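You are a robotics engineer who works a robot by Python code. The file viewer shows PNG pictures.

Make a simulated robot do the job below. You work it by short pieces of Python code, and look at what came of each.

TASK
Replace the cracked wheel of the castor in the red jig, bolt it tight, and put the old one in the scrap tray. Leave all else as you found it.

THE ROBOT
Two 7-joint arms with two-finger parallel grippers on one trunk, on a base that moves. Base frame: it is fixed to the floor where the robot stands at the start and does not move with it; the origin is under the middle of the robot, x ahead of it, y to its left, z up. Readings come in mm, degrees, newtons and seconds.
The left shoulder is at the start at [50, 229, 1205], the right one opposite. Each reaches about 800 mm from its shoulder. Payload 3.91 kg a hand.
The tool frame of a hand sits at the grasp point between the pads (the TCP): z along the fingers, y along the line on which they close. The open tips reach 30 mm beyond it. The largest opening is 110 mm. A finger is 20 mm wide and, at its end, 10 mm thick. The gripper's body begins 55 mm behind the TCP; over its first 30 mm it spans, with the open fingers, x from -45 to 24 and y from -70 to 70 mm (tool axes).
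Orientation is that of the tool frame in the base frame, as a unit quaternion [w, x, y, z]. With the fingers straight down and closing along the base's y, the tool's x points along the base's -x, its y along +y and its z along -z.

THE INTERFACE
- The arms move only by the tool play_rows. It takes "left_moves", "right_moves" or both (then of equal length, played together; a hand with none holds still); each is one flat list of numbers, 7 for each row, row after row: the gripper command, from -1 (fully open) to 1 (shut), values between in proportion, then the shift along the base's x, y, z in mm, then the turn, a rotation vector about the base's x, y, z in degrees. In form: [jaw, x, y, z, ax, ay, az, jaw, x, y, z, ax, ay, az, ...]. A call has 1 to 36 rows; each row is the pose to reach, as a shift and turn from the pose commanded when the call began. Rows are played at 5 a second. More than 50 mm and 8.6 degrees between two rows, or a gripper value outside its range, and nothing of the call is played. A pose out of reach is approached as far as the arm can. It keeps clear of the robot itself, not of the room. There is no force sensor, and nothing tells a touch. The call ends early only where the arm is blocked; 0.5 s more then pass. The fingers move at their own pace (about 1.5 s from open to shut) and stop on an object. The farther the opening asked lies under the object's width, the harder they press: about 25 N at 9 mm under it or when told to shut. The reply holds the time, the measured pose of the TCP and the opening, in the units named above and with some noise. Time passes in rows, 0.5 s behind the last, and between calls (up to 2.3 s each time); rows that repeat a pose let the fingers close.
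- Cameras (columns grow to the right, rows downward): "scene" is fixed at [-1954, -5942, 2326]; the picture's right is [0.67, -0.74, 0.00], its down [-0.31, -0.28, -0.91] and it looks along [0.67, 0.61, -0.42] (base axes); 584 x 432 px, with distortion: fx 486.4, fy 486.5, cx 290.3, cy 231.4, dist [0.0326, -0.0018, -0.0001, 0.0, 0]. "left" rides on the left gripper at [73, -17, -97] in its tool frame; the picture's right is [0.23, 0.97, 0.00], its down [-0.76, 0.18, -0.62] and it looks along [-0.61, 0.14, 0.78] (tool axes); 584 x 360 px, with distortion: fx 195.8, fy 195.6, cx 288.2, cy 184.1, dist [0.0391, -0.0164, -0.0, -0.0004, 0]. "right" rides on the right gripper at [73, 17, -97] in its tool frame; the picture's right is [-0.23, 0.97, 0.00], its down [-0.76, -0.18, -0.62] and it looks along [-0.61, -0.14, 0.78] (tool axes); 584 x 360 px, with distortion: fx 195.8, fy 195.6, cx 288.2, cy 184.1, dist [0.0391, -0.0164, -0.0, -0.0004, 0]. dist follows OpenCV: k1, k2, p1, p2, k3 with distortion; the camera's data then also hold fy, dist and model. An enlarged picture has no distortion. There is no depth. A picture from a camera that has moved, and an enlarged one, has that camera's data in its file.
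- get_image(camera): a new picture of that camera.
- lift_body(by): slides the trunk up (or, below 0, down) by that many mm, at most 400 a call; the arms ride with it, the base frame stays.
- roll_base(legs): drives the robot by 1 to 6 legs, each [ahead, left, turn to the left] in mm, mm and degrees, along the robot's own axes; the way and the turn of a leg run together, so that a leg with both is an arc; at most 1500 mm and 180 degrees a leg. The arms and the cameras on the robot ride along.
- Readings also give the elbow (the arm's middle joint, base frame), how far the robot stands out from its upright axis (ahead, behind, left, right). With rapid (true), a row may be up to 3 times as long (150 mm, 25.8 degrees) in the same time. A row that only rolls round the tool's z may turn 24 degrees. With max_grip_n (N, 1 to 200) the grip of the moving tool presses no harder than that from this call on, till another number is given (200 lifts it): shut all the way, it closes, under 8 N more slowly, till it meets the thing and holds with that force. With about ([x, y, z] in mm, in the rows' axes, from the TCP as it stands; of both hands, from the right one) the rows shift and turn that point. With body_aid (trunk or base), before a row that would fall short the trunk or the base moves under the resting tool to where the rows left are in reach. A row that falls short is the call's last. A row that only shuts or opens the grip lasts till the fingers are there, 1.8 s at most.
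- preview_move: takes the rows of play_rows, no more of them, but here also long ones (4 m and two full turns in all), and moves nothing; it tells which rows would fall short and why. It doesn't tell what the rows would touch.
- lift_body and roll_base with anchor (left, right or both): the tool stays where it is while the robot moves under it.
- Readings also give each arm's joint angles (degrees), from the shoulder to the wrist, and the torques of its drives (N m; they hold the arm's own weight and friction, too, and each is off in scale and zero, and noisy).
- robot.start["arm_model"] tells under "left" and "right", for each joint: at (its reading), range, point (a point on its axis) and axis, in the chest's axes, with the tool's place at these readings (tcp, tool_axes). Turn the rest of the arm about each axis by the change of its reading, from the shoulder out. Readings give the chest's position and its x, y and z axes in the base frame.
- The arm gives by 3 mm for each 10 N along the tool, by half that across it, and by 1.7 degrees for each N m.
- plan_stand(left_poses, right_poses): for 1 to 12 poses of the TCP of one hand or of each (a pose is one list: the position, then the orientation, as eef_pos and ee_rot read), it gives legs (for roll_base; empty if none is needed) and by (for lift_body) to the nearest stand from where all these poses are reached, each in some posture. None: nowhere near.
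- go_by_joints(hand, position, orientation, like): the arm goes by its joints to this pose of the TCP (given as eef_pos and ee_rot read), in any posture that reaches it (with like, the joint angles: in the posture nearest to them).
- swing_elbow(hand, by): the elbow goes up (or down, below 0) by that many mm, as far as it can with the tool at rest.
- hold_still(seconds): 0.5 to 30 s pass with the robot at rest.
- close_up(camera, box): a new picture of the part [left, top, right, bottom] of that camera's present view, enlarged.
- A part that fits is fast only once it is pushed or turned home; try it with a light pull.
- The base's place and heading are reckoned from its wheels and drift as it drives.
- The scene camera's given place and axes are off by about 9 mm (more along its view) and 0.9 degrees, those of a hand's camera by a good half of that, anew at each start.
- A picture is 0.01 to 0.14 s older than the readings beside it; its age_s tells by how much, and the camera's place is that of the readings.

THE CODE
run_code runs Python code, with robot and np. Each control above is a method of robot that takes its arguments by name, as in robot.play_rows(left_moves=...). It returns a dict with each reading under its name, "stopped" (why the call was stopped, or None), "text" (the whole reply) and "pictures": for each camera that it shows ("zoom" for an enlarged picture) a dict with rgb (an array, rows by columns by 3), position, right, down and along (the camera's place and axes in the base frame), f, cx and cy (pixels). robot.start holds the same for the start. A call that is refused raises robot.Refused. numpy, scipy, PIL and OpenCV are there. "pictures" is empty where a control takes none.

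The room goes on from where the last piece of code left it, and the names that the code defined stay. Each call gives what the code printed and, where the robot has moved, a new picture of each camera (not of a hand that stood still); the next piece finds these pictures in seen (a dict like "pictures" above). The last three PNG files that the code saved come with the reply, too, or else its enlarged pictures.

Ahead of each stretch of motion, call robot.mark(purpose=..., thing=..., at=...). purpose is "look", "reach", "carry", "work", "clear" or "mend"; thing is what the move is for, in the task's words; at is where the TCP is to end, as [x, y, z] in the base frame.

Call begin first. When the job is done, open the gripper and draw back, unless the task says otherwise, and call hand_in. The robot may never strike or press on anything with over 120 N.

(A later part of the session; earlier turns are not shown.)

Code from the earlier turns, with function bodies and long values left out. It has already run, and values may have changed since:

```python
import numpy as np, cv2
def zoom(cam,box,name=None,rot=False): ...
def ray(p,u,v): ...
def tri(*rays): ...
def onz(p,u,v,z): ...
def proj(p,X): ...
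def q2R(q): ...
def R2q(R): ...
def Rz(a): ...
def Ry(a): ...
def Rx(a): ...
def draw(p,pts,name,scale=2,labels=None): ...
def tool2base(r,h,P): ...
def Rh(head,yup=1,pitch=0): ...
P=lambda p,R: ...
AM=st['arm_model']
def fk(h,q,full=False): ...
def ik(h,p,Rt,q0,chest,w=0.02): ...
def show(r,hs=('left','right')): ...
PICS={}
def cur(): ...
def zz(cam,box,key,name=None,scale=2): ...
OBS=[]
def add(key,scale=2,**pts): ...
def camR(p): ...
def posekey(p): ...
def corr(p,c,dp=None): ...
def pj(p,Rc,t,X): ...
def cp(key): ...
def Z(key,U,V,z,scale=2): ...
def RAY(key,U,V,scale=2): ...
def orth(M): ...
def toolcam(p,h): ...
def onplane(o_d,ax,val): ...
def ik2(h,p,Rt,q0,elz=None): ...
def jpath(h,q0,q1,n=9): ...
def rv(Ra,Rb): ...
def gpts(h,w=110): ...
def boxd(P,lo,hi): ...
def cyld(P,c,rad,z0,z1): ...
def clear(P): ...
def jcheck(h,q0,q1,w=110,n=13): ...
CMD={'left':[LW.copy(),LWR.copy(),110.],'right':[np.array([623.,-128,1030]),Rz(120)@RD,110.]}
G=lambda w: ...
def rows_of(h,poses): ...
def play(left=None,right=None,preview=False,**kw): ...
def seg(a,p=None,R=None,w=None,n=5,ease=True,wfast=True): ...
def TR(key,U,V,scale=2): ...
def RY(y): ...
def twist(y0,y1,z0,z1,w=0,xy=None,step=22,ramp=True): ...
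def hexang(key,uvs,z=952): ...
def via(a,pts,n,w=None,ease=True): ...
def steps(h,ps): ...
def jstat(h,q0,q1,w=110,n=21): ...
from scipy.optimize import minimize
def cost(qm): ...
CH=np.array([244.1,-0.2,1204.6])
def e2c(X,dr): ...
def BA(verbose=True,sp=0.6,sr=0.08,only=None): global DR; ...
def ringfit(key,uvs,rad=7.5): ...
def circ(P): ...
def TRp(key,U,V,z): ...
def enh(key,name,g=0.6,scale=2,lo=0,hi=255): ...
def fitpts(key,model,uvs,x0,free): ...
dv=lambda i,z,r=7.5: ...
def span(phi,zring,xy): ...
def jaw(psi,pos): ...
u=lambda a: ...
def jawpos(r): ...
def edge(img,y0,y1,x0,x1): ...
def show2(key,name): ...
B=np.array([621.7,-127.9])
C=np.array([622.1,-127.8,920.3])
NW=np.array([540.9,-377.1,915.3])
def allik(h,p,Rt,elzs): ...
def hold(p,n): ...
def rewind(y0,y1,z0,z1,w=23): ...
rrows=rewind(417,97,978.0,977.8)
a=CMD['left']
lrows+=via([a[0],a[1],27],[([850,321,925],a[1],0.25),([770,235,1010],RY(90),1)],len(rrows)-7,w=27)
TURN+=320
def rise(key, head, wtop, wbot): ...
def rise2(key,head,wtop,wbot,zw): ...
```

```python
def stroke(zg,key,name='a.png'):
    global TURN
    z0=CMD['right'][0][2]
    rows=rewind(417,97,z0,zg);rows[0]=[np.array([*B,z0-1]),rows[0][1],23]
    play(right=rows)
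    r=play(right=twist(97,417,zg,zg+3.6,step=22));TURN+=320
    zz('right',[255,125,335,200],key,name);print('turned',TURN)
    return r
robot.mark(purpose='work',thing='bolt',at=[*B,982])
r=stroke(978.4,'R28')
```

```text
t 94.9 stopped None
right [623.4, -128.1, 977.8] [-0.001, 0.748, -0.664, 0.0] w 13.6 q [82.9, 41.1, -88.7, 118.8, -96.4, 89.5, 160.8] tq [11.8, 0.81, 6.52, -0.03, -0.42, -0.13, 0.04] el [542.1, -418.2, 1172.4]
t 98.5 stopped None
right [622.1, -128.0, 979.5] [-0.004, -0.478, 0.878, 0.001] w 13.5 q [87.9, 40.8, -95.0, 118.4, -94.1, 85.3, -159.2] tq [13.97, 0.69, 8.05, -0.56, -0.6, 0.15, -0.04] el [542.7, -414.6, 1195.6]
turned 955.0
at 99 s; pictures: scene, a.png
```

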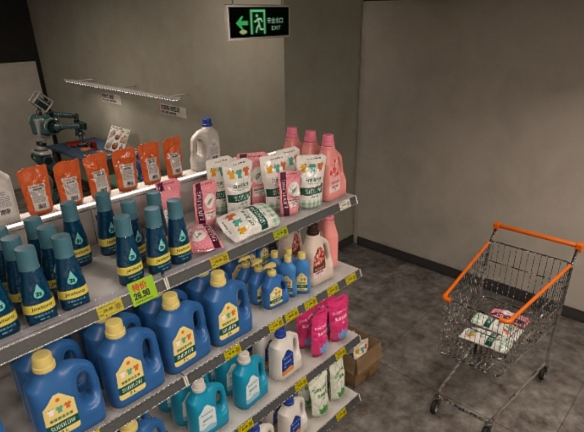

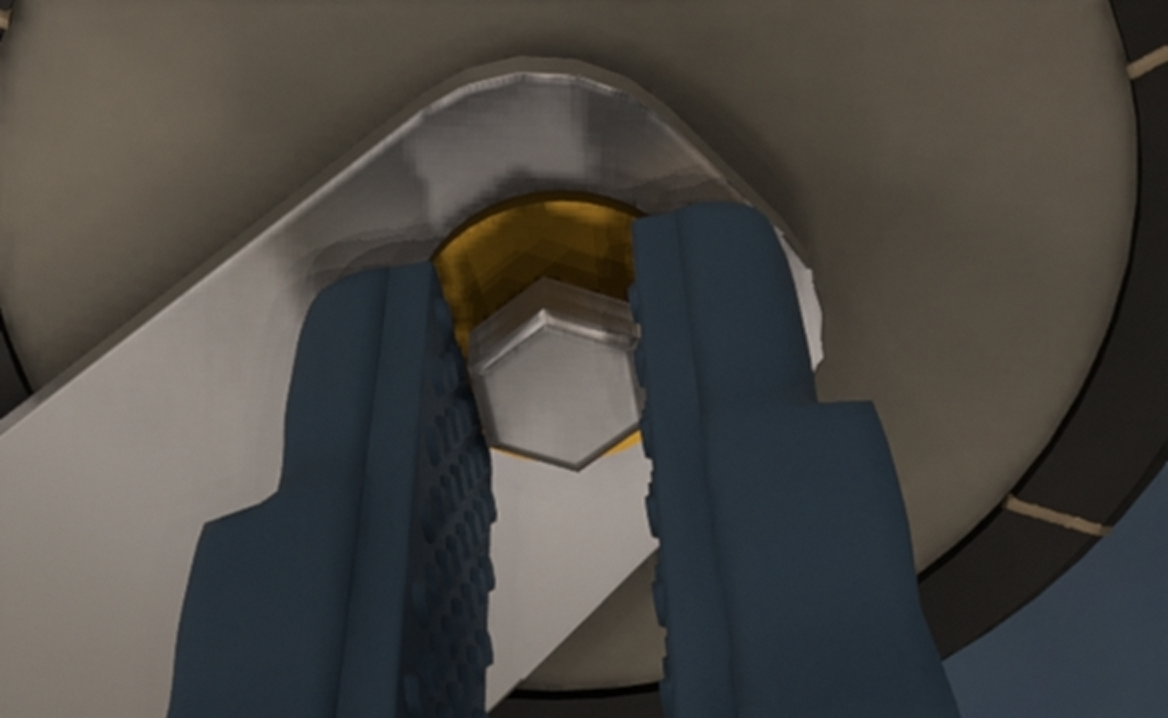

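```python
robot.mark(purpose='work',thing='bolt',at=[*B,983])
r=stroke(979.4,'R29')
```

```text
t 103.4 stopped None
right [622.4, -128.0, 979.7] [0.0, 0.75, -0.662, -0.001] w 13.8 q [82.2, 41.1, -88.4, 118.5, -96.7, 89.6, 160.3] tq [11.62, 0.55, 6.08, 0.04, -0.46, -0.17, 0.01] el [539.8, -417.5, 1173.7]
t 107.1 stopped None
right [622.8, -128.2, 981.1] [-0.004, -0.481, 0.877, -0.001] w 13.8 q [89.9, 40.6, -96.3, 118.5, -92.9, 84.7, -159.3] tq [13.76, 0.47, 6.97, -0.56, -0.49, 0.14, -0.01] el [542.8, -413.7, 1200.7]
turned 1275.0
at 107 s; pictures: scene, a.png
```

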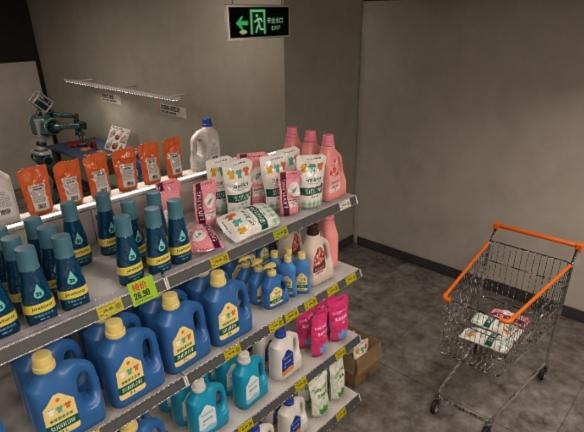

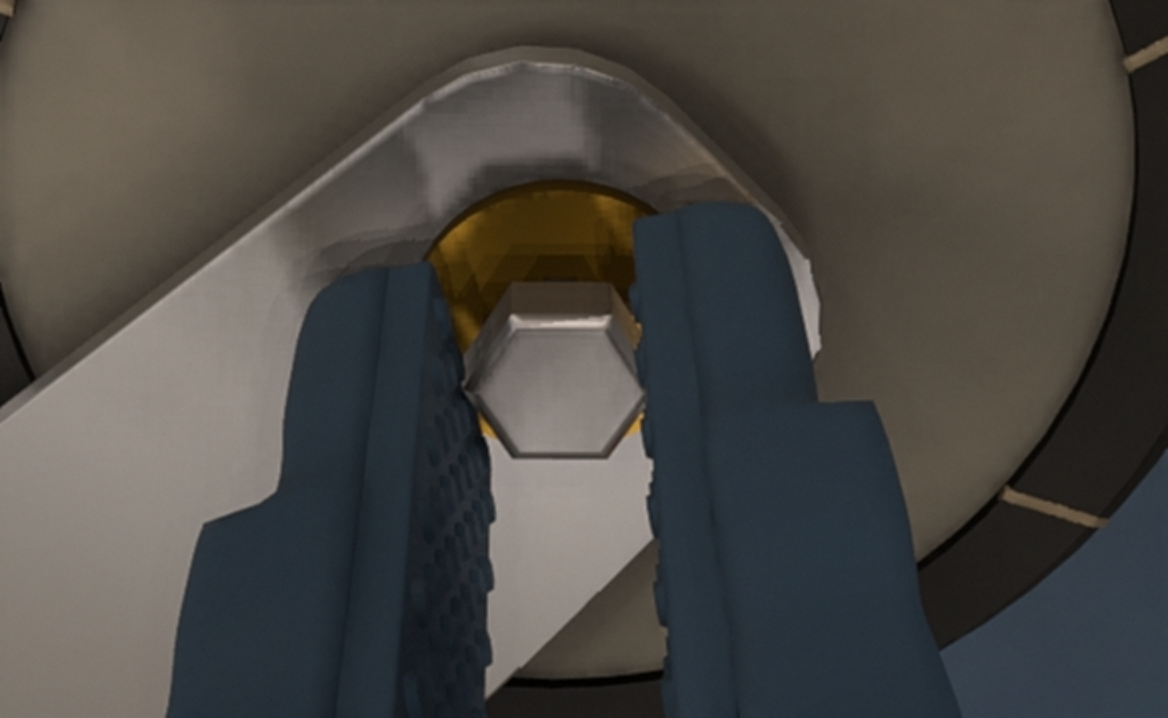

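```python
print(rise2('R29',(559,391),(558,189),(557,449),34.5))
robot.mark(purpose='work',thing='bolt',at=[*B,984])
r=stroke(980.4,'R30')
```

```text
(array([-1. , -0.3, 34.5]), np.float64(9.56))
t 111.9 stopped None
right [623.4, -130.2, 980.1] [0.0, 0.748, -0.664, 0.0] w 13.8 q [82.5, 41.3, -88.1, 118.7, -96.5, 90.0, 160.5] tq [11.91, 0.43, 5.89, -0.24, -0.43, -0.06, 0.03] el [537.9, -418.2, 1173.5]
t 115.6 stopped None
right [622.1, -128.3, 981.2] [-0.006, -0.479, 0.878, -0.001] w 13.8 q [89.9, 40.6, -96.2, 118.5, -92.7, 85.0, -159.3] tq [13.94, -0.06, 8.07, -1.02, -0.87, -0.17, 0.03] el [539.0, -415.2, 1199.5]
turned 1595.0
at 116 s; pictures: scene, a.png
```

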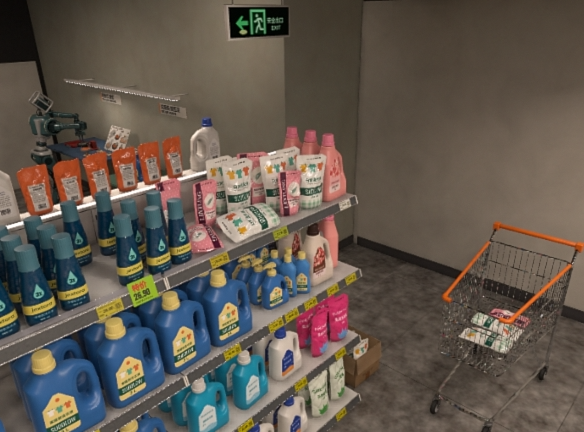

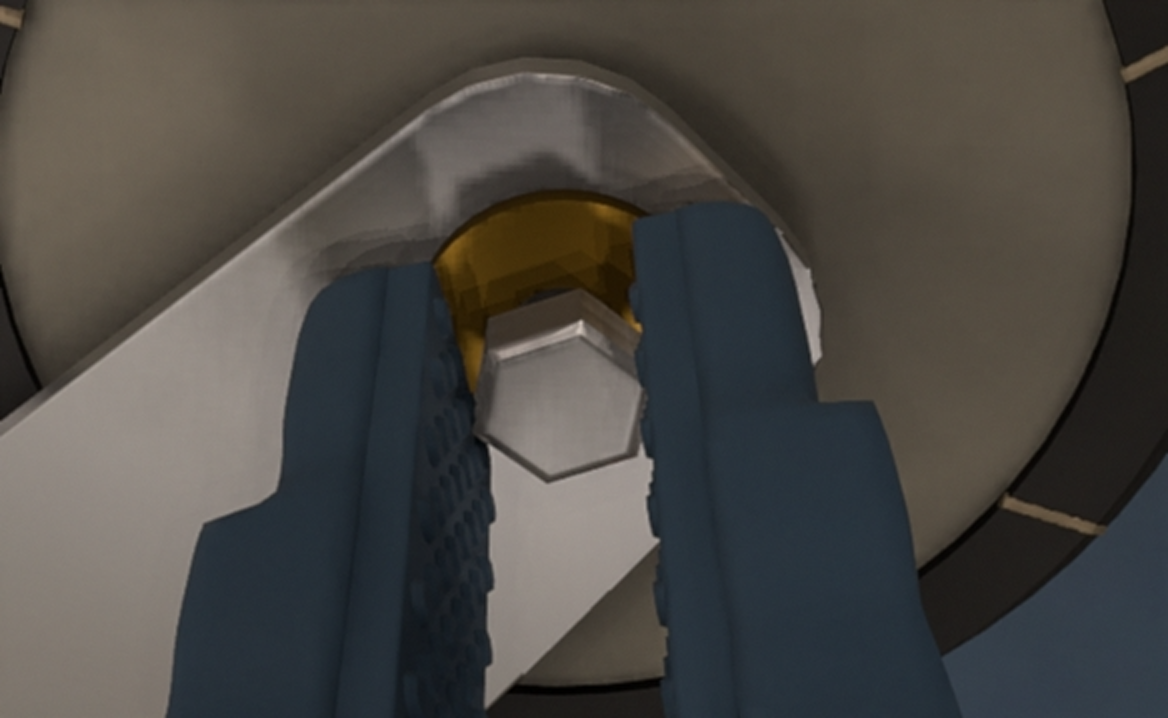

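```python
print(rise2('R30',(562,403),(558,198),(557,458),34.5))
B=np.array([621.2,-127.9])
robot.mark(purpose='work',thing='bolt',at=[*B,989])
r=play(right=twist(417,424,984,989,step=1.8,ramp=False))
zz('right',[255,115,335,200],'R31','a.png')
```

```text
(array([-1.8, -0.4, 34.5]), np.float64(9.94))
t 116.6 stopped None
right [622.3, -128.9, 983.3] [-0.005, -0.532, 0.847, -0.001] w 13.9 q [89.9, 40.6, -96.0, 118.5, -92.5, 85.2, -166.2] tq [16.04, 0.11, 10.58, -0.19, -0.19, -0.47, 0.02] el [543.8, -417.3, 1202.4]
at 117 s; pictures: scene, right, a.png
```

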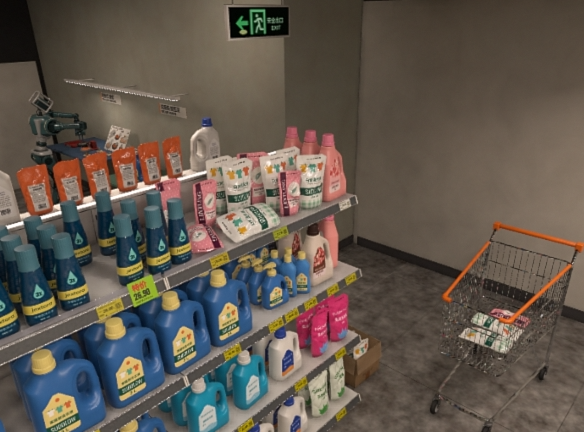

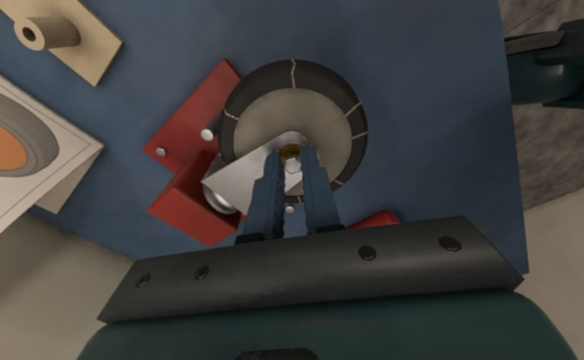

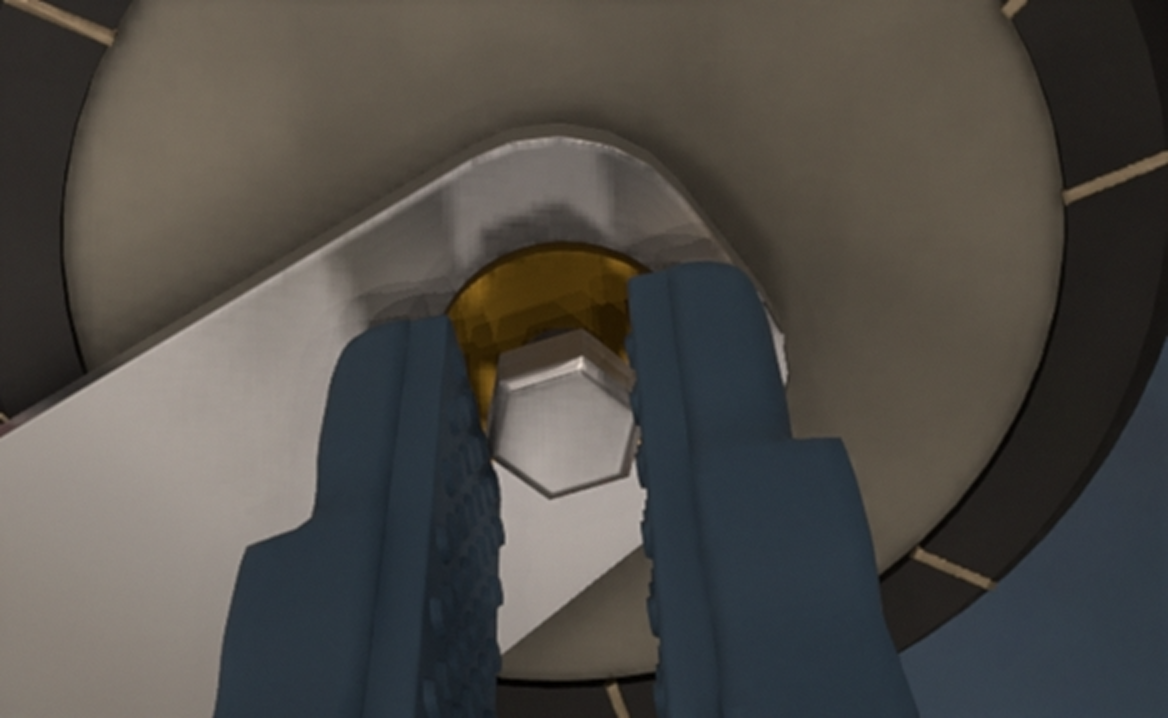

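```python
TURN+=7
def stroke(zg,key,name='a.png',y0=417,zrel=None):
    global TURN
    z0=CMD['right'][0][2]-2 if zrel is None else zrel
    rows=[[np.array([*B,z0]),RY(y0),0]]*(zrel is not None)+rewind(y0,97,z0,zg)
    play(right=rows)
    zz('right',[272,135,314,180],key+'a','b.png')
    r=play(right=twist(97,417,zg,zg+3.6,step=22));TURN+=320
    zz('right',[272,135,314,180],key,name);print('turned',TURN)
    return r
robot.mark(purpose='work',thing='bolt',at=[*B,985])
r=stroke(981.4,'R32',y0=424,zrel=983.5)
```

```text
t 121.8 stopped None
right [622.5, -128.1, 979.8] [0.002, 0.748, -0.664, 0.0] w 13.8 q [82.8, 41.0, -88.4, 118.7, -96.3, 89.9, 160.9] tq [12.43, 0.38, 6.43, 0.01, -0.34, -0.12, 0.0] el [539.5, -418.2, 1175.9]
t 125.5 stopped None
right [622.4, -128.5, 984.4] [0.0, -0.478, 0.878, 0.0] w 13.8 q [88.9, 40.9, -94.9, 118.7, -93.4, 85.6, -159.0] tq [11.57, 0.61, 5.78, 0.31, 0.16, 0.13, 0.01] el [541.3, -418.8, 1200.1]
turned 1922.0
at 125 s; pictures: scene, right, b.png, a.png
```

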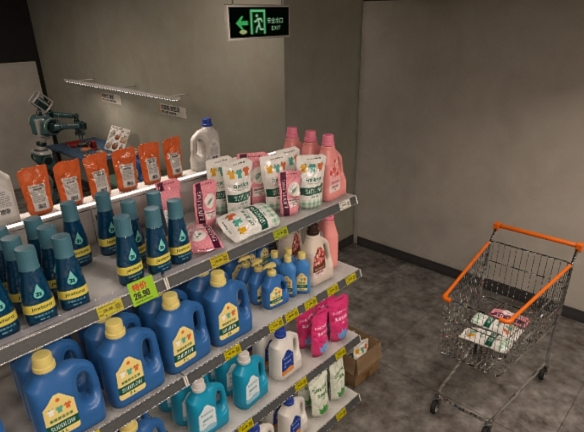

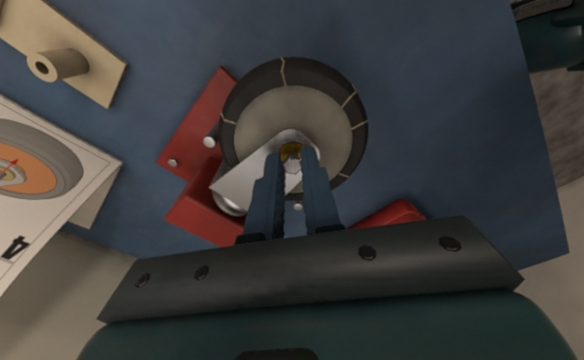

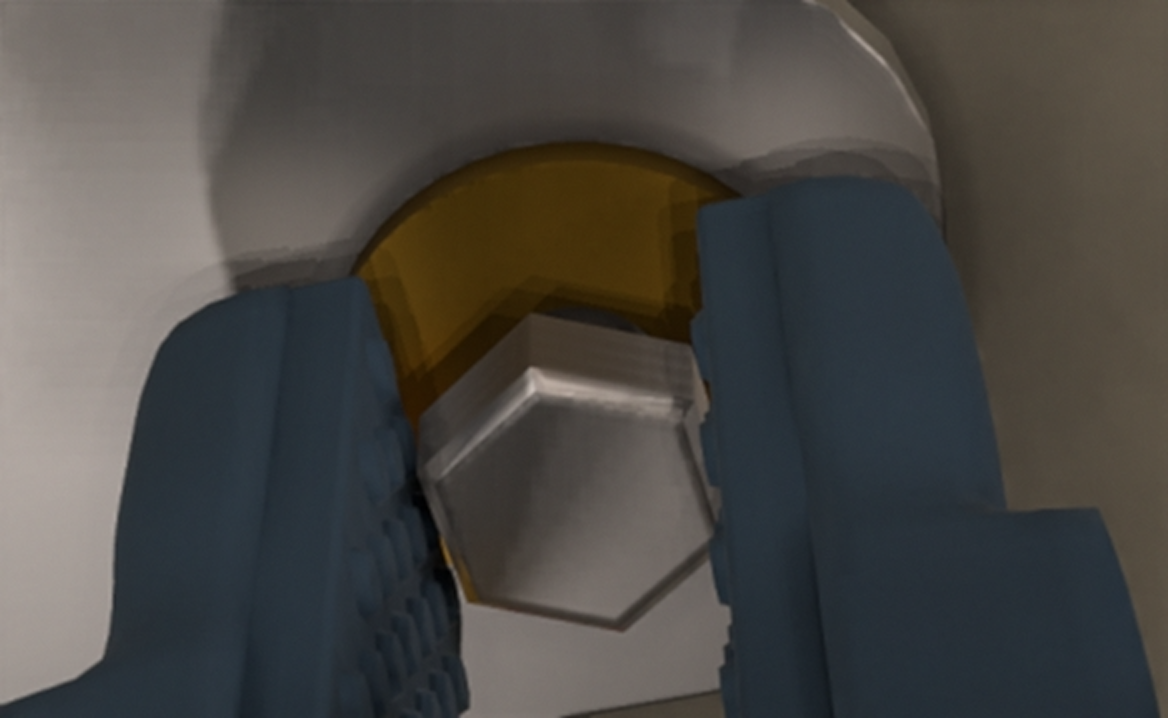

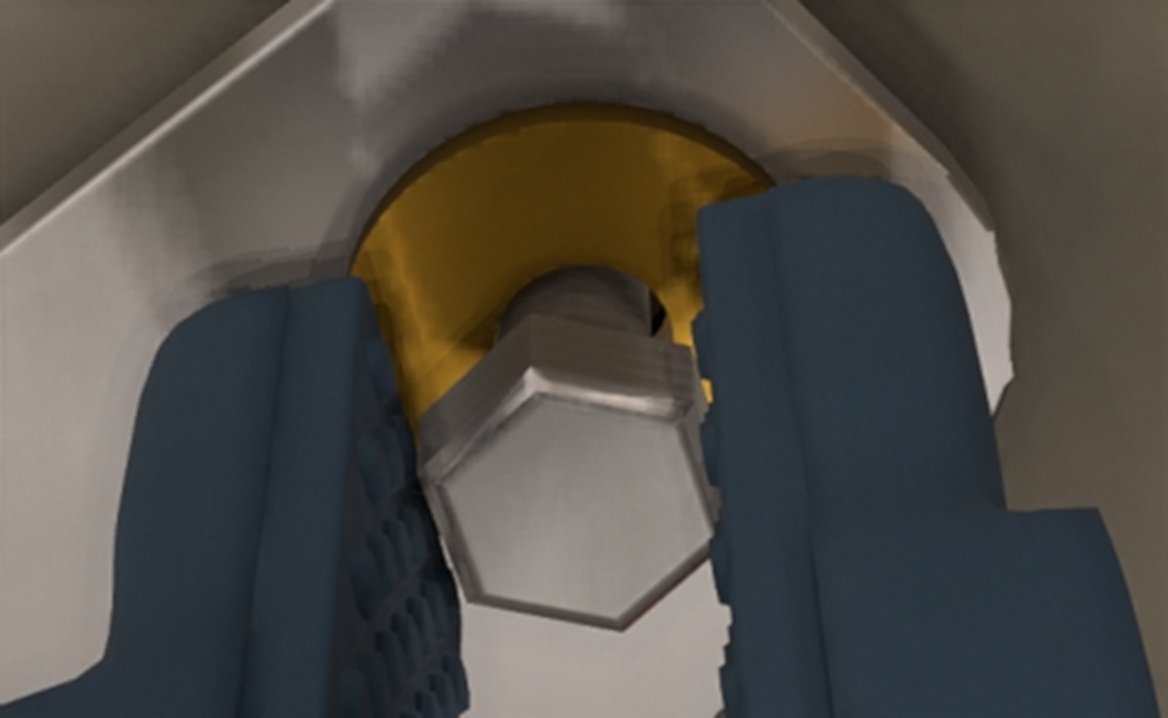

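```python
robot.mark(purpose='carry',thing='bolt',at=[*B,1050])
r=play(right=seg(CMD['right'],[*B,1050],n=10))
zz('right',[255,85,335,185],'R33','a.png')
zz('right',[270,100,312,140],'R33b','b.png')
```

```text
t 127.9 stopped None
right [621.4, -128.6, 1049.6] [-0.001, -0.477, 0.879, 0.001] w 13.8 q [96.1, 41.0, -90.3, 118.6, -84.1, 91.2, -159.2] tq [11.39, 0.21, 5.64, -0.63, 0.06, 0.11, 0.01] el [540.6, -414.5, 1233.8]
at 128 s; pictures: scene, right, a.png, b.png
```

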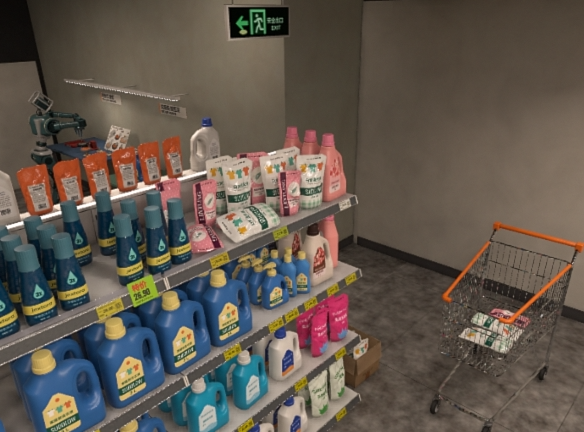

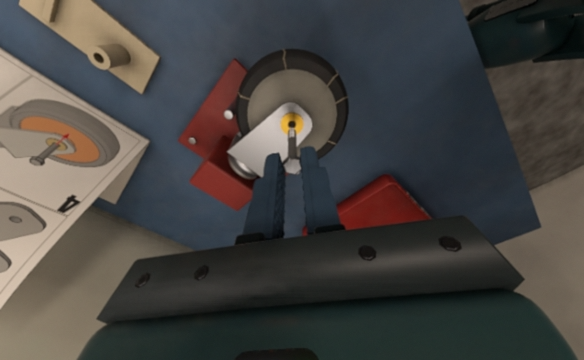

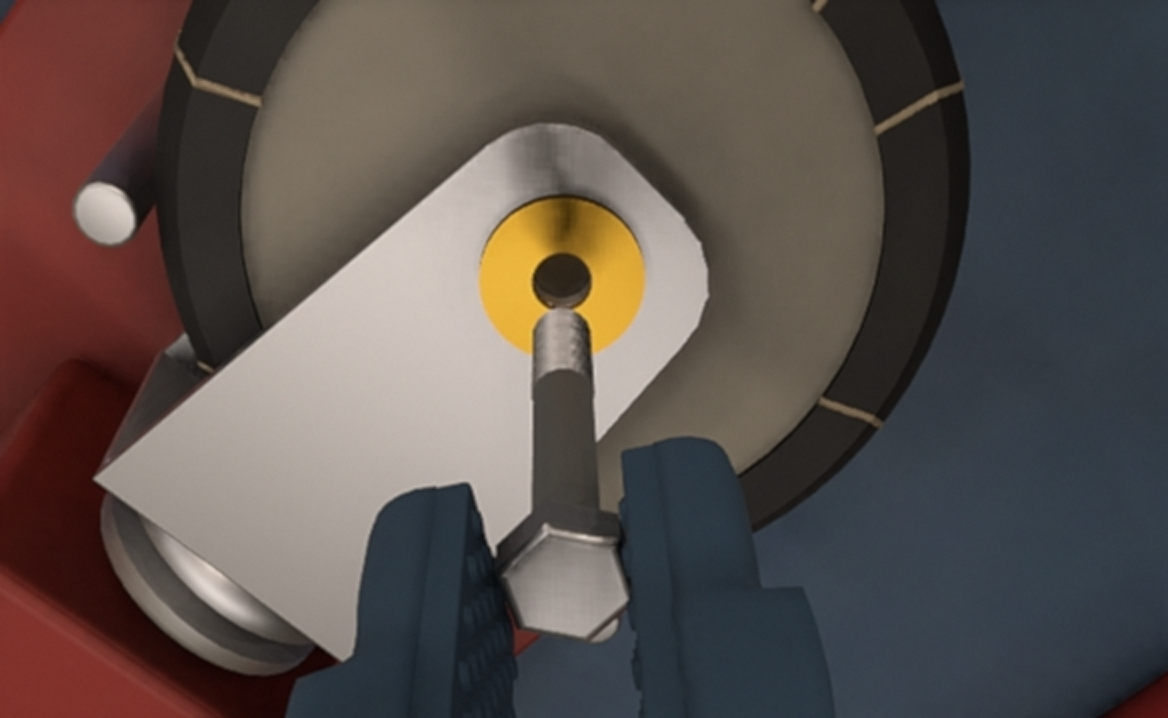

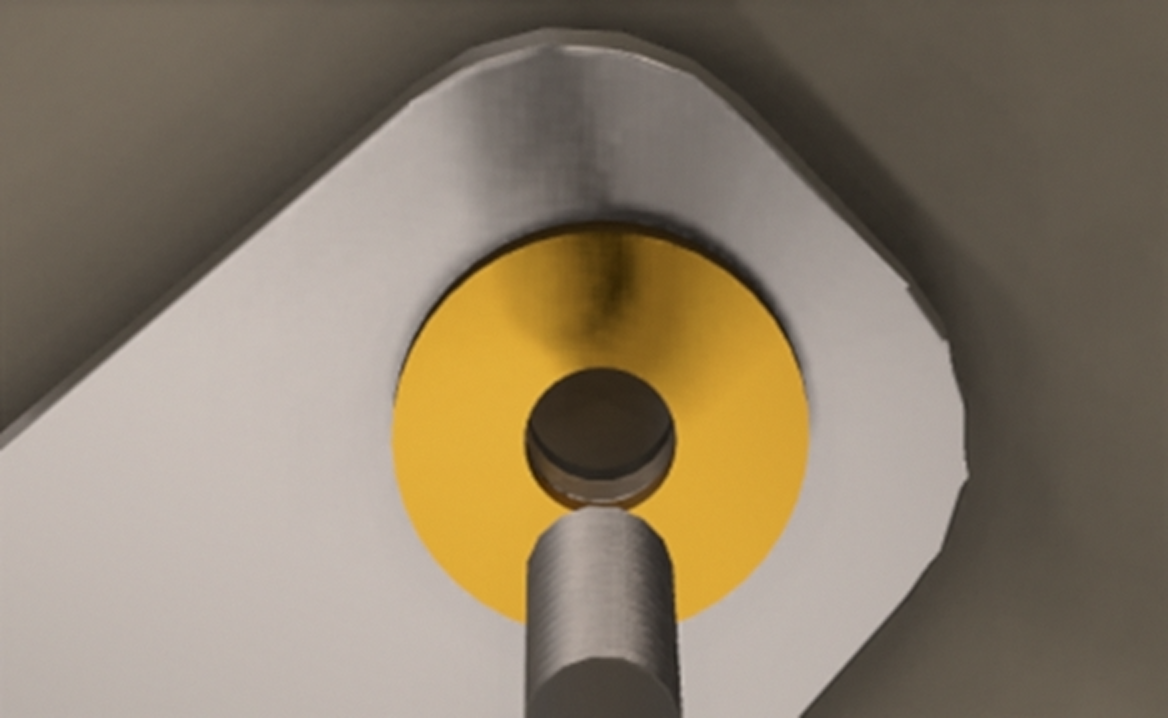

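```python
for z in(22.5,23.5,24.5): print('head',TRp('R33',564,586,z).round(1))
zw=1049.8-946.3
print('washer in tool',TRp('R33b',601,439,zw).round(1),'dia',np.linalg.norm(TRp('R33b',393,439,zw)-TRp('R33b',809,435,zw)).round(2),'hole',np.linalg.norm(TRp('R33b',525,440,zw)-TRp('R33b',677,440,zw)).round(2))
for z in(80,84,88,92): print('tip',TRp('R33b',601,572,z).round(1),'dia',np.linalg.norm(TRp('R33b',527,572,z)-TRp('R33b',676,572,z)).round(2))
print('shank end (near edge)',[TRp('R33b',602,657,z).round(1) for z in(66,70,74)])
zz('right',[60,10,170,100],'R33s','a.png')
print(Z('R6stand',249,160,892.4),Z('R6stand',425,235,892.4),Z('R6stand',295,112,892.4),Z('R6stand',380,282,892.4))
print(circ([Z('R6stand',*uv,892.4) for uv in[(249,160),(425,235),(295,112),(380,282),(380,155),(290,240)]]))
```

```text
head [-0.  -0.2 22.5]
head [-0.7 -0.4 23.5]
head [-1.3 -0.5 24.5]
washer in tool [ -1.1   0.2 103.5] dia 23.87 hole 8.73
tip [ 1.1  0.4 80. ] dia 7.72
tip [-0.6  0.1 84. ] dia 7.9
tip [-2.4 -0.3 88. ] dia 8.08
tip [-4.1 -0.6 92. ] dia 8.25
shank end (near edge) [array([ 2.8,  0.7, 66. ]), array([ 1. ,  0.3, 70. ]), array([-0.8, -0. , 74. ])]
[ 734.6 -316.   892.4] [ 726.9 -309.6  892.4] [ 729.4 -317.5  892.4] [ 732.2 -308.   892.4]
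(array([ 730.89, -312.72]), 5.01)
at 128 s; pictures: a.png
```

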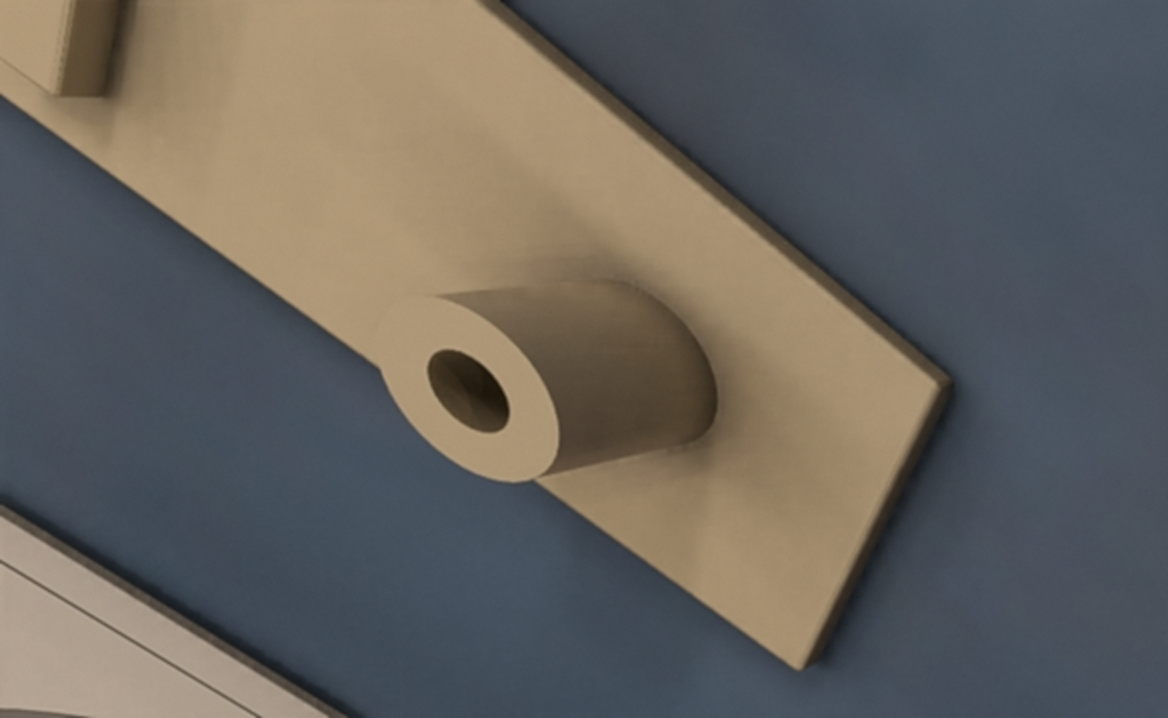

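```python
TB=np.array([729.6,-312.5]);YS=369
rows=via(CMD['right'],[([655,-195,1052],RY(400),0.33),([722,-300,1012],RY(372),0.78),([*TB,987],RY(YS),1)],13)
print(steps('right',rows));t=play(right=rows,preview=True)
robot.mark(purpose='carry',thing='bolt',at=[*TB,987])
if 'every row' in t:
    r=play(right=rows)
    zz('right',[270,105,312,145],'R34','a.png')
    zz('right',[150,20,450,200],'R34w','b.png')
```

```text
(np.float64(32.0), np.float64(7.0))
every row is in reach
t 130.9 stopped None
right [731.7, -312.8, 985.4] [-0.001, -0.079, 0.997, -0.003] w 13.8 q [90.0, 56.6, -95.1, 93.7, -90.6, 85.0, -151.8] tq [11.97, 0.47, 6.2, 0.32, 0.01, 0.04, 0.04] el [476.5, -478.4, 1200.7]
at 131 s; pictures: scene, right, a.png, b.png
```

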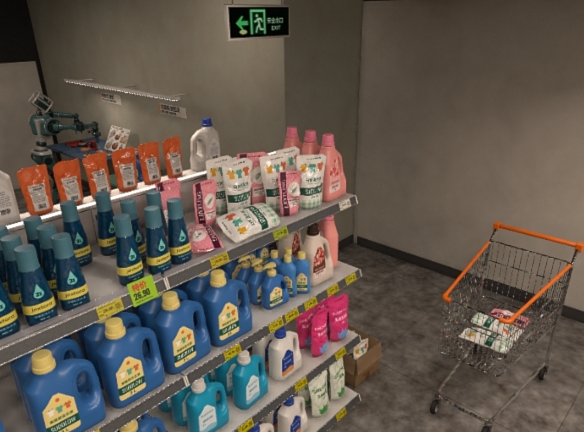

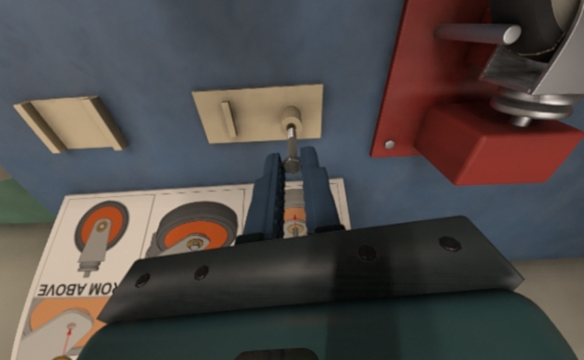

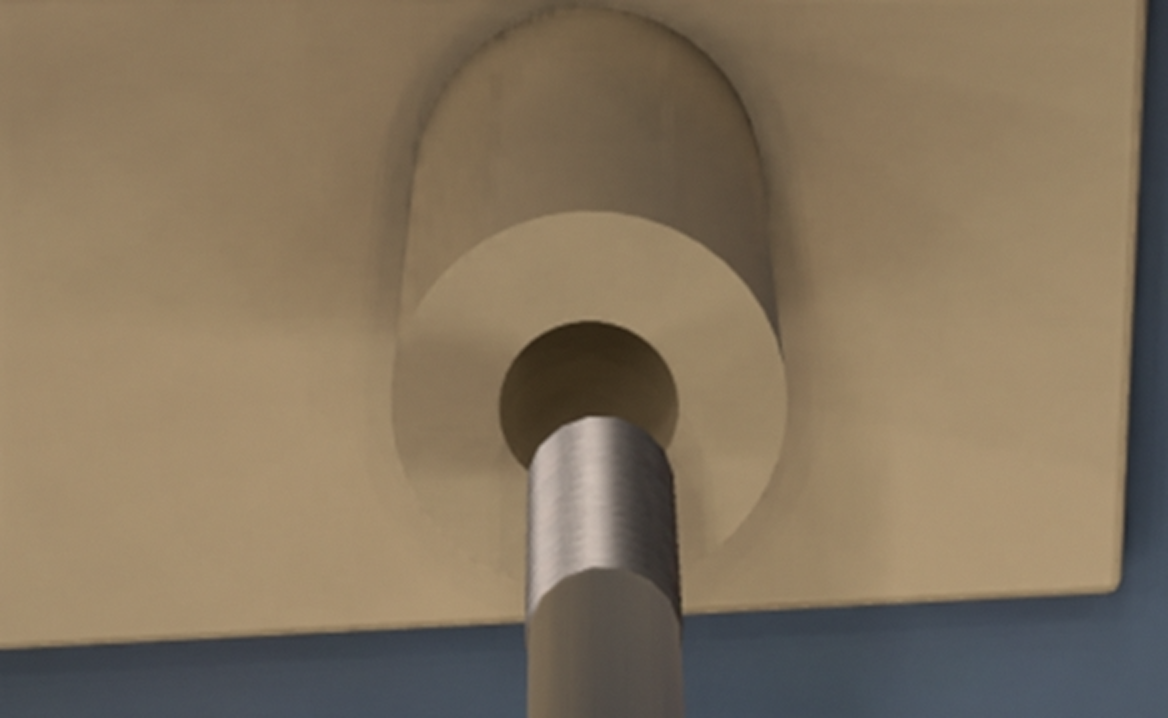

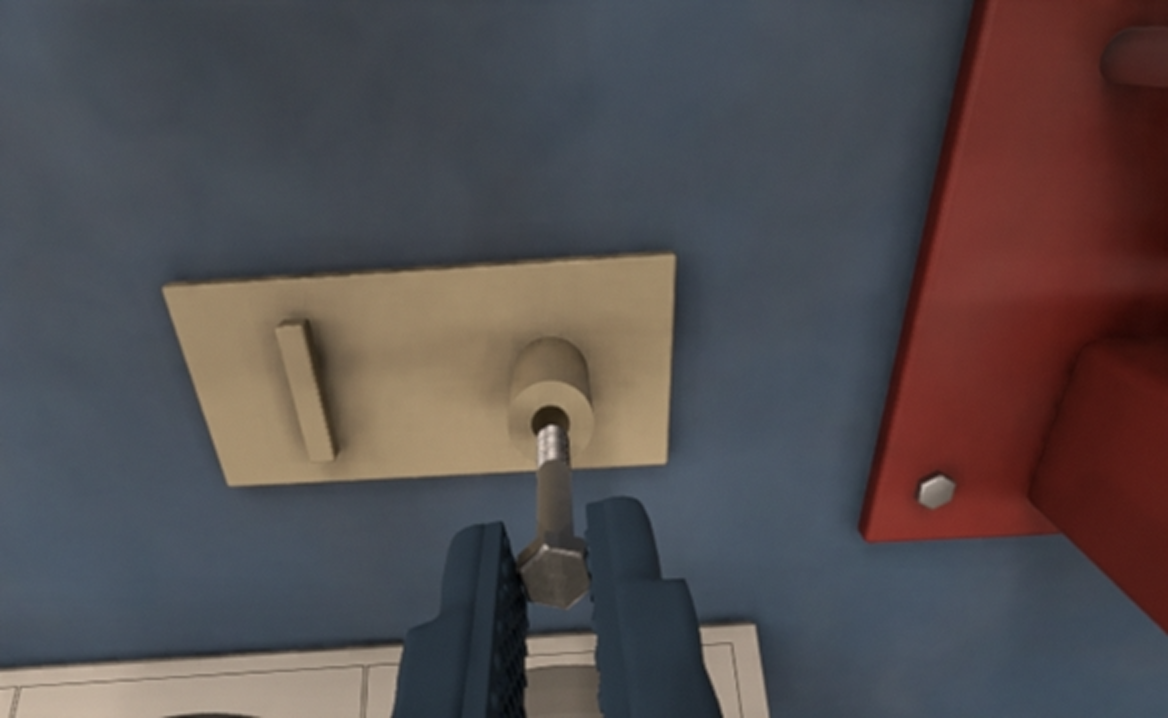

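```python
for z in(92.5,93.5,94.5): print('hole',TRp('R34',589,406,z).round(2),'dia',np.linalg.norm(TRp('R34',499,406,z)-TRp('R34',679,404,z)).round(2),'outer',np.linalg.norm(TRp('R34',392,406,z)-TRp('R34',787,400,z)).round(2))
print('tip',TRp('R34',602,481,85).round(2))
add('R34w',hNR=(164,289),hNL=(675,256),hFL=(666,463),hFR=(229,486),jbR=(936,492));add('R34',tube=(589,405))
add('R33s',tube=(468,390),hNL=(938,379),hFL=(802,668))
add('R33',pinR=(104,214),fkR=(95,479),c1=(261,104),c3=(876,133),c4=(820,400))
OBS[:]=[o for o in OBS if not(o[0]=='R1jig' and o[1]=='c3')]
BA(only=['tube','hub','bolt','pinR','pinL','wash'])
print(cp('R34')['position']-CMD['right'][1]@toolcam(PICS['R34'],'right')['position'],CMD['right'][0])
```

```text
hole [ 0.14 -0.4  92.5 ] dia 9.88 outer 21.68
hole [-0.26 -0.48 93.5 ] dia 9.94 outer 21.79
hole [-0.66 -0.56 94.5 ] dia 9.99 outer 21.91
tip [-1.06  0.   85.  ]
cost 454.9 L [-6.43  3.07 -2.15 -0.24  0.23  0.46] R [-2.73 -3.03  0.07  0.13 -0.06 -0.49] w,dz,drift [ 9.62 -0.81 -1.84  0.38 -0.07 -1.25  0.05  0.11]
bolt [ 622.7 -127.5  951.7] [0.4 0.5 0.5]
hub [ 541.1 -377.1  935.3] [0.8 0.8 0.8]
pinL [666.8 -75.8 934. ] [0.5 0.5 0.5]
pinR [ 665.9 -180.2  934.2] [0.4 0.5 0.5]
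tube [ 731.4 -313.2  891.9] [0.5 0.5 0.6]
wash [ 622.7 -127.8  946.1] [0.4 0.5 0.5]
[('R2jig', 'c3', [-17.8, 33.6]), ('L6jig', 'c3', [1.2, 4.1]), ('R33s', 'hNL', [0.9, 3.3]), ('R33', 'c3', [-2.5, -2.9]), ('R33', 'c4', [25.6, -129.0])]
[ 731.23436928 -312.06439362  985.37303984] [ 729.6 -312.5  987. ]
at 131 s; pictures: none, as the robot has not moved
```

```python
OBS[:]=[o for o in OBS if not(o[0]=='R33' and o[1] in('c3','c4'))]
TB=TB+(CMD['right'][1]@[0.5,-0.5,0])[:2]
rows=seg(CMD['right'],[*TB,972],n=4,ease=False);rows+=seg(rows[-1],[*TB,944],n=5,ease=2)
robot.mark(purpose='carry',thing='bolt',at=[*TB,944])
r=play(right=rows)
zz('right',[255,115,335,195],'R35','a.png')
BA(only=['tube','hub','bolt'])
```

```text
t 133.0 stopped None
right [731.9, -313.1, 943.8] [-0.001, -0.079, 0.997, -0.003] w 13.8 q [85.5, 55.9, -96.5, 92.5, -93.3, 80.1, -152.0] tq [11.8, 0.5, 6.13, -0.16, 0.13, 0.0, -0.01] el [485.0, -475.3, 1187.5]
cost 48.2 L [-6.44  3.26 -2.22 -0.21  0.24  0.49] R [-2.74 -2.82  0.04  0.17 -0.06 -0.47] w,dz,drift [ 9.61 -0.96 -1.92  0.73 -0.15 -0.96  0.45 -0.01]
bolt [ 622.5 -127.9  951.9] [0.4 0.5 0.5]
hub [ 541.2 -377.6  935.4] [0.8 0.8 0.8]
tube [ 731.4 -313.3  892. ] [0.5 0.5 0.6]
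[('R33s', 'hNL', [0.6, 2.9])]
at 133 s; pictures: scene, right, a.png
```

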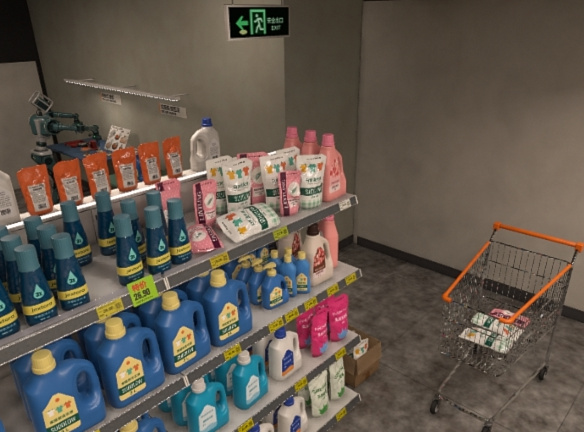

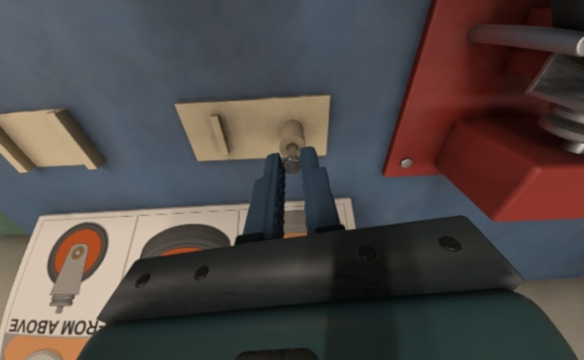

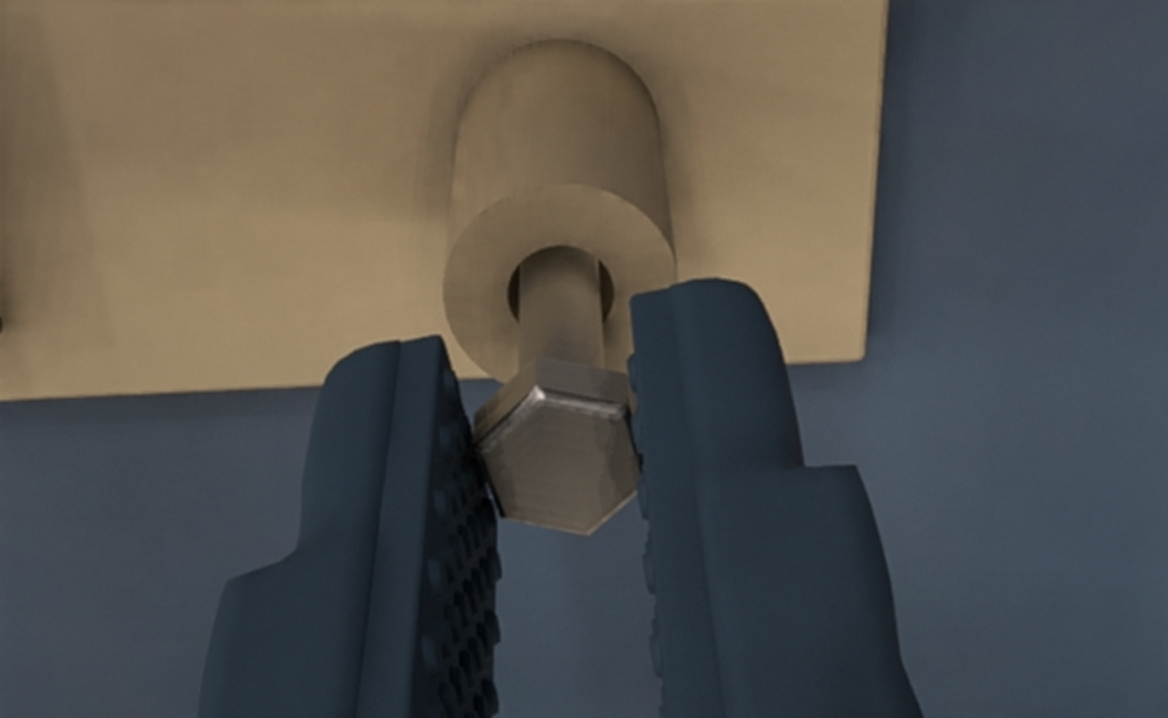

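```python
C=np.array([622.5,-127.9,920.3]);NW=np.array([541.2,-377.6,915.3])
CH2=CH.copy();CH=np.array([124.,-0.2,1204.6])
def allik(h,p,Rt,elzs,w0s=([-60,-50,0],[-90,-50,-150])):
    for elz in elzs:
        seen_=set()
        for w0 in w0s:
            q,e,el=ik2(h,np.array(p,float),Rt,[30,30,-80,115]+list(w0),elz)
            if e<1 and tuple(q) not in seen_ and abs(el[2]-elz)<10: seen_.add(tuple(q));print('   ',q,el)
for nm,c,hd,pt in[('pre',C-70*u(-30),-30,0),('grasp',C,-30,0),('out',C-[95,0,0],-30,0),('wait',np.array([610,60,1030]),-45,0),('tray',np.array([700,185,890]),-20,20)]:
    print('L',nm);allik('left',c-60*u(hd),Rh(hd,1,pt),(960,1020),([-60,-50,0],))
for nm,c,hd in[('newpre',NW-55*u(5),5),('new',NW,5),('new',NW,-15),('pre',C-[95,0,0],15),('jig',C,15)]:
    print('R',nm,hd);allik('right',c-60*u(hd),Rh(hd,1),(980,1050,1100),([-100,-50,-130],))
print('stand');allik('right',[731,-313,945],RY(9),(1150,1190),([-90,85,-150],))
allik('right',[731,-313,1000],RY(9),(1190,),([-90,85,-150],))
```

```text
L pre
    [ 34.  23. -93. 109. -60. -60.   5.] [337. 330. 960.]
    [  54.   18. -114.  109.  -51.  -77.   17.] [ 411.  308. 1020.]
L grasp
    [ 36.  15. -87.  97. -56. -53.   6.] [355. 291. 960.]
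    [  54.   13. -107.   97.  -47.  -67.   19.] [ 418.  281. 1020.]
L out
    [  37.   15. -102.  108.  -58.  -71.    5.] [355. 292. 960.]
    [  55.    9. -120.  108.  -47.  -86.   17.] [ 422.  258. 1020.]
L wait
    [   3.   39.  -24.  126.   53.  -17. -104.] [204. 418. 960.]
    [ 16.  53. -43. 126. -14. -10. -27.] [ 243.  469. 1020.]
L tray
    [  5.  39. -28. 107.   9. -25. -60.] [215. 416. 960.]
    [ 21.  52. -52. 107. -16. -26. -19.] [ 259.  464. 1020.]
R newpre 5
R new 5
    [ -48.   47.    8.  116. -117.  -26. -112.] [  29. -457. 1050.]
    [ -50.   63.   -2.  116.  -99.  -42. -121.] [  80. -506. 1100.]
R new -15
    [ -40.   27.    2.  123.  -84.  -29. -161.] [  12. -370.  980.]
    [ -33.   57.  -21.  123.  -74.  -60. -153.] [  95. -487. 1050.]
    [   2.   74.  -66.  123.  -65.  -81. -145.] [ 187. -521. 1100.]
R pre 15
    [ -16.   45.  -46.  127.  -83.  -43. -169.] [ 122. -438.  980.]
    [  43.   52. -115.  127.  -69.  -82. -158.] [ 308. -463. 1050.]
    [  69.   36. -146.  127.  -57. -104. -146.] [ 408. -404. 1097.]
R jig 15
    [   9.   46.  -57.  117.  -67.  -44. -168.] [ 219. -439.  980.]
    [  44.   51.  -99.  117.  -60.  -66. -155.] [ 318. -457. 1050.]
    [  66.   44. -127.  117.  -53.  -81. -146.] [ 383. -434. 1100.]
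stand
    [  86.   34.  -96.   52.  -88.   81. -171.] [ 442. -385. 1181.]
    [  87.   35.  -86.   53.  -94.   90. -171.] [ 440. -389. 1190.]
at 133 s; pictures: none, as the robot has not moved
```

```python
def obst(Pp,m=45):
    return sum(max(0,m-d) for d in(cyld(Pp,C[:2],63,850,950),boxd(Pp,[585,78,850],[803,300,882]),cyld(Pp,NW[:2],63,850,936),boxd(Pp,[420,-705,820],[1020,457,850])+15,cyld(Pp,[731,-313],12,850,920)))
def optmid(h,qa,qb,starts,w=56):
    GP=gpts(h,w);rg=np.array(AM[h]['range'])
    def cost(qm):
        c=0;prev=None;Rp=None
        for (q0,q1) in((qa,qm),(qm,qb)):
            for s in np.linspace(0,1,7):
                T,RR=fk(h,q0*(1-s)+q1*s);T=T+CH
                if prev is not None: c+=np.linalg.norm(T-prev)+np.linalg.norm(rv(Rp,RR))
                prev=T;Rp=RR;c+=3*obst(T+GP@RR.T)
            c+=0.5*np.linalg.norm(q1-q0)
        return c+10*np.maximum(0,np.maximum(rg[:,0]+8-qm,qm-rg[:,1]+8)).sum()
    s=min((minimize(cost,np.array(q0,float),method='Powell',options=dict(maxfev=700,xtol=0.5,ftol=1e-3)) for q0 in starts),key=lambda s:s.fun)
    qm=s.x.round(0);T,RR=fk(h,qm);print(h,'mid',qm,(T+CH).round(0),RR[:,2].round(2),round(s.fun));print(jstat(h,qa,qm,w));print(jstat(h,qm,qb,w));return qm
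qLa=np.array(r['left_joint angles']);LPRE=C-135*u(-30)+[0,0,25]
qLb=ik2('left',LPRE,Rh(-30,1),[44,20,-103,109,-55,-68,11],1000)[0];print(LPRE,qLb,jstat('left',qLa,qLb,56))
qLm=optmid('left',qLa,qLb,[[73,60,-91,116,-56,20,-21]])
qRa=np.array([90,56.6,-95,93.7,-90.6,87,-152.]);RPRE=NW-125*u(-5)+[0,0,25]
for elz in(1020,1070):
    qRb=ik2('right',RPRE,Rh(-5,-1),[-35,55,-20,125,-80,-55,30],elz);print(RPRE,qRb,jstat('right',qRa,qRb[0],56))
qRb=qRb[0]
qRm=optmid('right',qRa,qRb,[[30,75,-55,120,-85,10,-60]])
```

```text
[505.58657049 -60.4        945.3       ] [  47.   22. -105.  114.  -52.  -71.    8.] {'len': 431, 'straight': 338, 'dev': 67, 'minz': 928, 'miny': -95, 'clear': {'tray': 29, 'table': 30, 'wheel': 0, 'jig': 37, 'fork': 6}}
left mid [ 63.  65. -92. 122. -49.   0. -17.] [552. 101. 994.] [ 0.47 -0.84 -0.27] 686
{'len': 207, 'straight': 167, 'dev': 42, 'minz': 961, 'miny': 93, 'clear': {'tray': 46}}
{'len': 190, 'straight': 178, 'dev': 29, 'minz': 941, 'miny': -61, 'clear': {'tray': 48, 'table': 34, 'wheel': 38, 'fork': 67}}
[ 416.67566274 -366.70553216  940.3       ] (array([ -55.,   15.,   20.,  130., -154.,  -12.,   90.]), 0.0, array([ -60., -317., 1021.])) {'len': 647, 'straight': 199, 'dev': 263, 'minz': 910, 'miny': -368, 'clear': {'new': 3, 'wheel': 0, 'table': 10, 'fork': 0, 'jig': 25}}
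[ 416.67566274 -366.70553216  940.3       ] (array([-65.,  71.,  -4., 130., -86., -66.,  44.]), 1.3, array([  88., -521., 1142.])) {'len': 442, 'straight': 199, 'dev': 186, 'minz': 863, 'miny': -365, 'clear': {'new': 0, 'wheel': 0, 'table': 0, 'fork': 13, 'jig': 19}}
right mid [  53.   88.  -59.  133. -105.    9.  -80.] [ 564. -214. 1135.] [ 0.71  0.67 -0.21] 1284
{'len': 216, 'straight': 185, 'dev': 38, 'minz': 980, 'miny': -317, 'clear': {'new': 16, 'wheel': 55}}
{'len': 320, 'straight': 284, 'dev': 53, 'minz': 943, 'miny': -365, 'clear': {'new': 4, 'table': 47}}
at 133 s; pictures: none, as the robot has not moved
```

```python
for CHx in(244.1,170):
  CH=np.array([CHx,-0.2,1204.6]);print('==== chest',CHx)
  for hd in(45,55):
    for nm,c in[('newpre',NW-65*u(hd)),('new',NW),('pre',C-[95,0,0]),('jig',C)]:
        out=[]
        for elz in(1000,1060,1110):
            q,e,el=ik2('right',c-60*u(hd),Rh(hd,-1),[0,50,-40,115,40,50,-120],elz)
            if e<1 and abs(el[2]-elz)<12: out.append((q.astype(int).tolist(),el.astype(int).tolist()))
        print(hd,nm,out)
CH=CH2.copy()
```

```text
==== chest 244.1
45 newpre []
45 new []
45 pre [([-52, 6, 13, 129, -66, 52, -15], [63, -268, 1000]), ([-55, 45, -7, 129, -6, 27, -66], [126, -447, 1060]), ([-20, 75, -56, 129, 57, 43, -122], [272, -524, 1110])]
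45 jig [([-32, 43, -11, 122, -25, 20, -38], [188, -438, 1000]), ([-16, 64, -38, 122, 47, 25, -102], [268, -503, 1060]), ([33, 73, -95, 122, 73, 43, -120], [353, -519, 1110])]
55 newpre []
55 new []
55 pre [([-48, 23, 10, 125, -57, 51, -15], [95, -352, 1000]), ([-50, 50, -4, 125, -17, 33, -49], [154, -466, 1060]), ([-36, 72, -30, 125, 30, 36, -92], [247, -521, 1110])]
55 jig [([-27, 46, -10, 117, -35, 31, -24], [214, -449, 1000]), ([-14, 64, -33, 117, 14, 28, -65], [275, -504, 1060]), ([25, 74, -81, 117, 48, 36, -93], [342, -521, 1110])]
==== chest 170
45 newpre []
45 new [([-34, 39, 28, 90, -36, 68, -15], [103, -432, 1000]), ([-43, 53, 19, 90, -13, 61, -31], [111, -482, 1060]), ([-50, 66, 11, 90, 7, 60, -47], [139, -514, 1110])]
45 pre [([-38, 38, -6, 124, -35, 23, -32], [85, -420, 1000]), ([-26, 62, -30, 124, 41, 25, -99], [169, -499, 1060]), ([25, 74, -91, 124, 71, 43, -121], [265, -522, 1110])]
45 jig [([-10, 50, -27, 113, 0, 16, -53], [203, -463, 1000]), ([14, 64, -60, 113, 58, 26, -101], [265, -500, 1060]), ([50, 66, -104, 113, 77, 40, -112], [326, -505, 1110])]
55 newpre [([-26, 43, 32, 72, -40, 92, -14], [140, -449, 1000]), ([-36, 57, 18, 72, -18, 85, -28], [139, -492, 1060]), ([-41, 69, 6, 72, 1, 83, -41], [163, -520, 1110])]
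55 new [([-26, 44, 24, 81, -37, 80, -14], [142, -450, 1000]), ([-33, 58, 11, 81, -16, 73, -29], [149, -495, 1060]), ([-36, 71, -2, 81, 4, 71, -42], [177, -522, 1110])]
55 pre [([-32, 43, -5, 119, -39, 34, -22], [114, -438, 1000]), ([-23, 63, -26, 119, 9, 28, -64], [178, -501, 1060]), ([14, 75, -72, 119, 45, 36, -94], [250, -524, 1110])]
55 jig [([-5, 51, -26, 106, -23, 28, -27], [220, -463, 1000]), ([15, 64, -56, 106, 23, 28, -65], [271, -499, 1060]), ([49, 67, -98, 106, 51, 37, -86], [323, -506, 1110])]
at 133 s; pictures: none, as the robot has not moved
```

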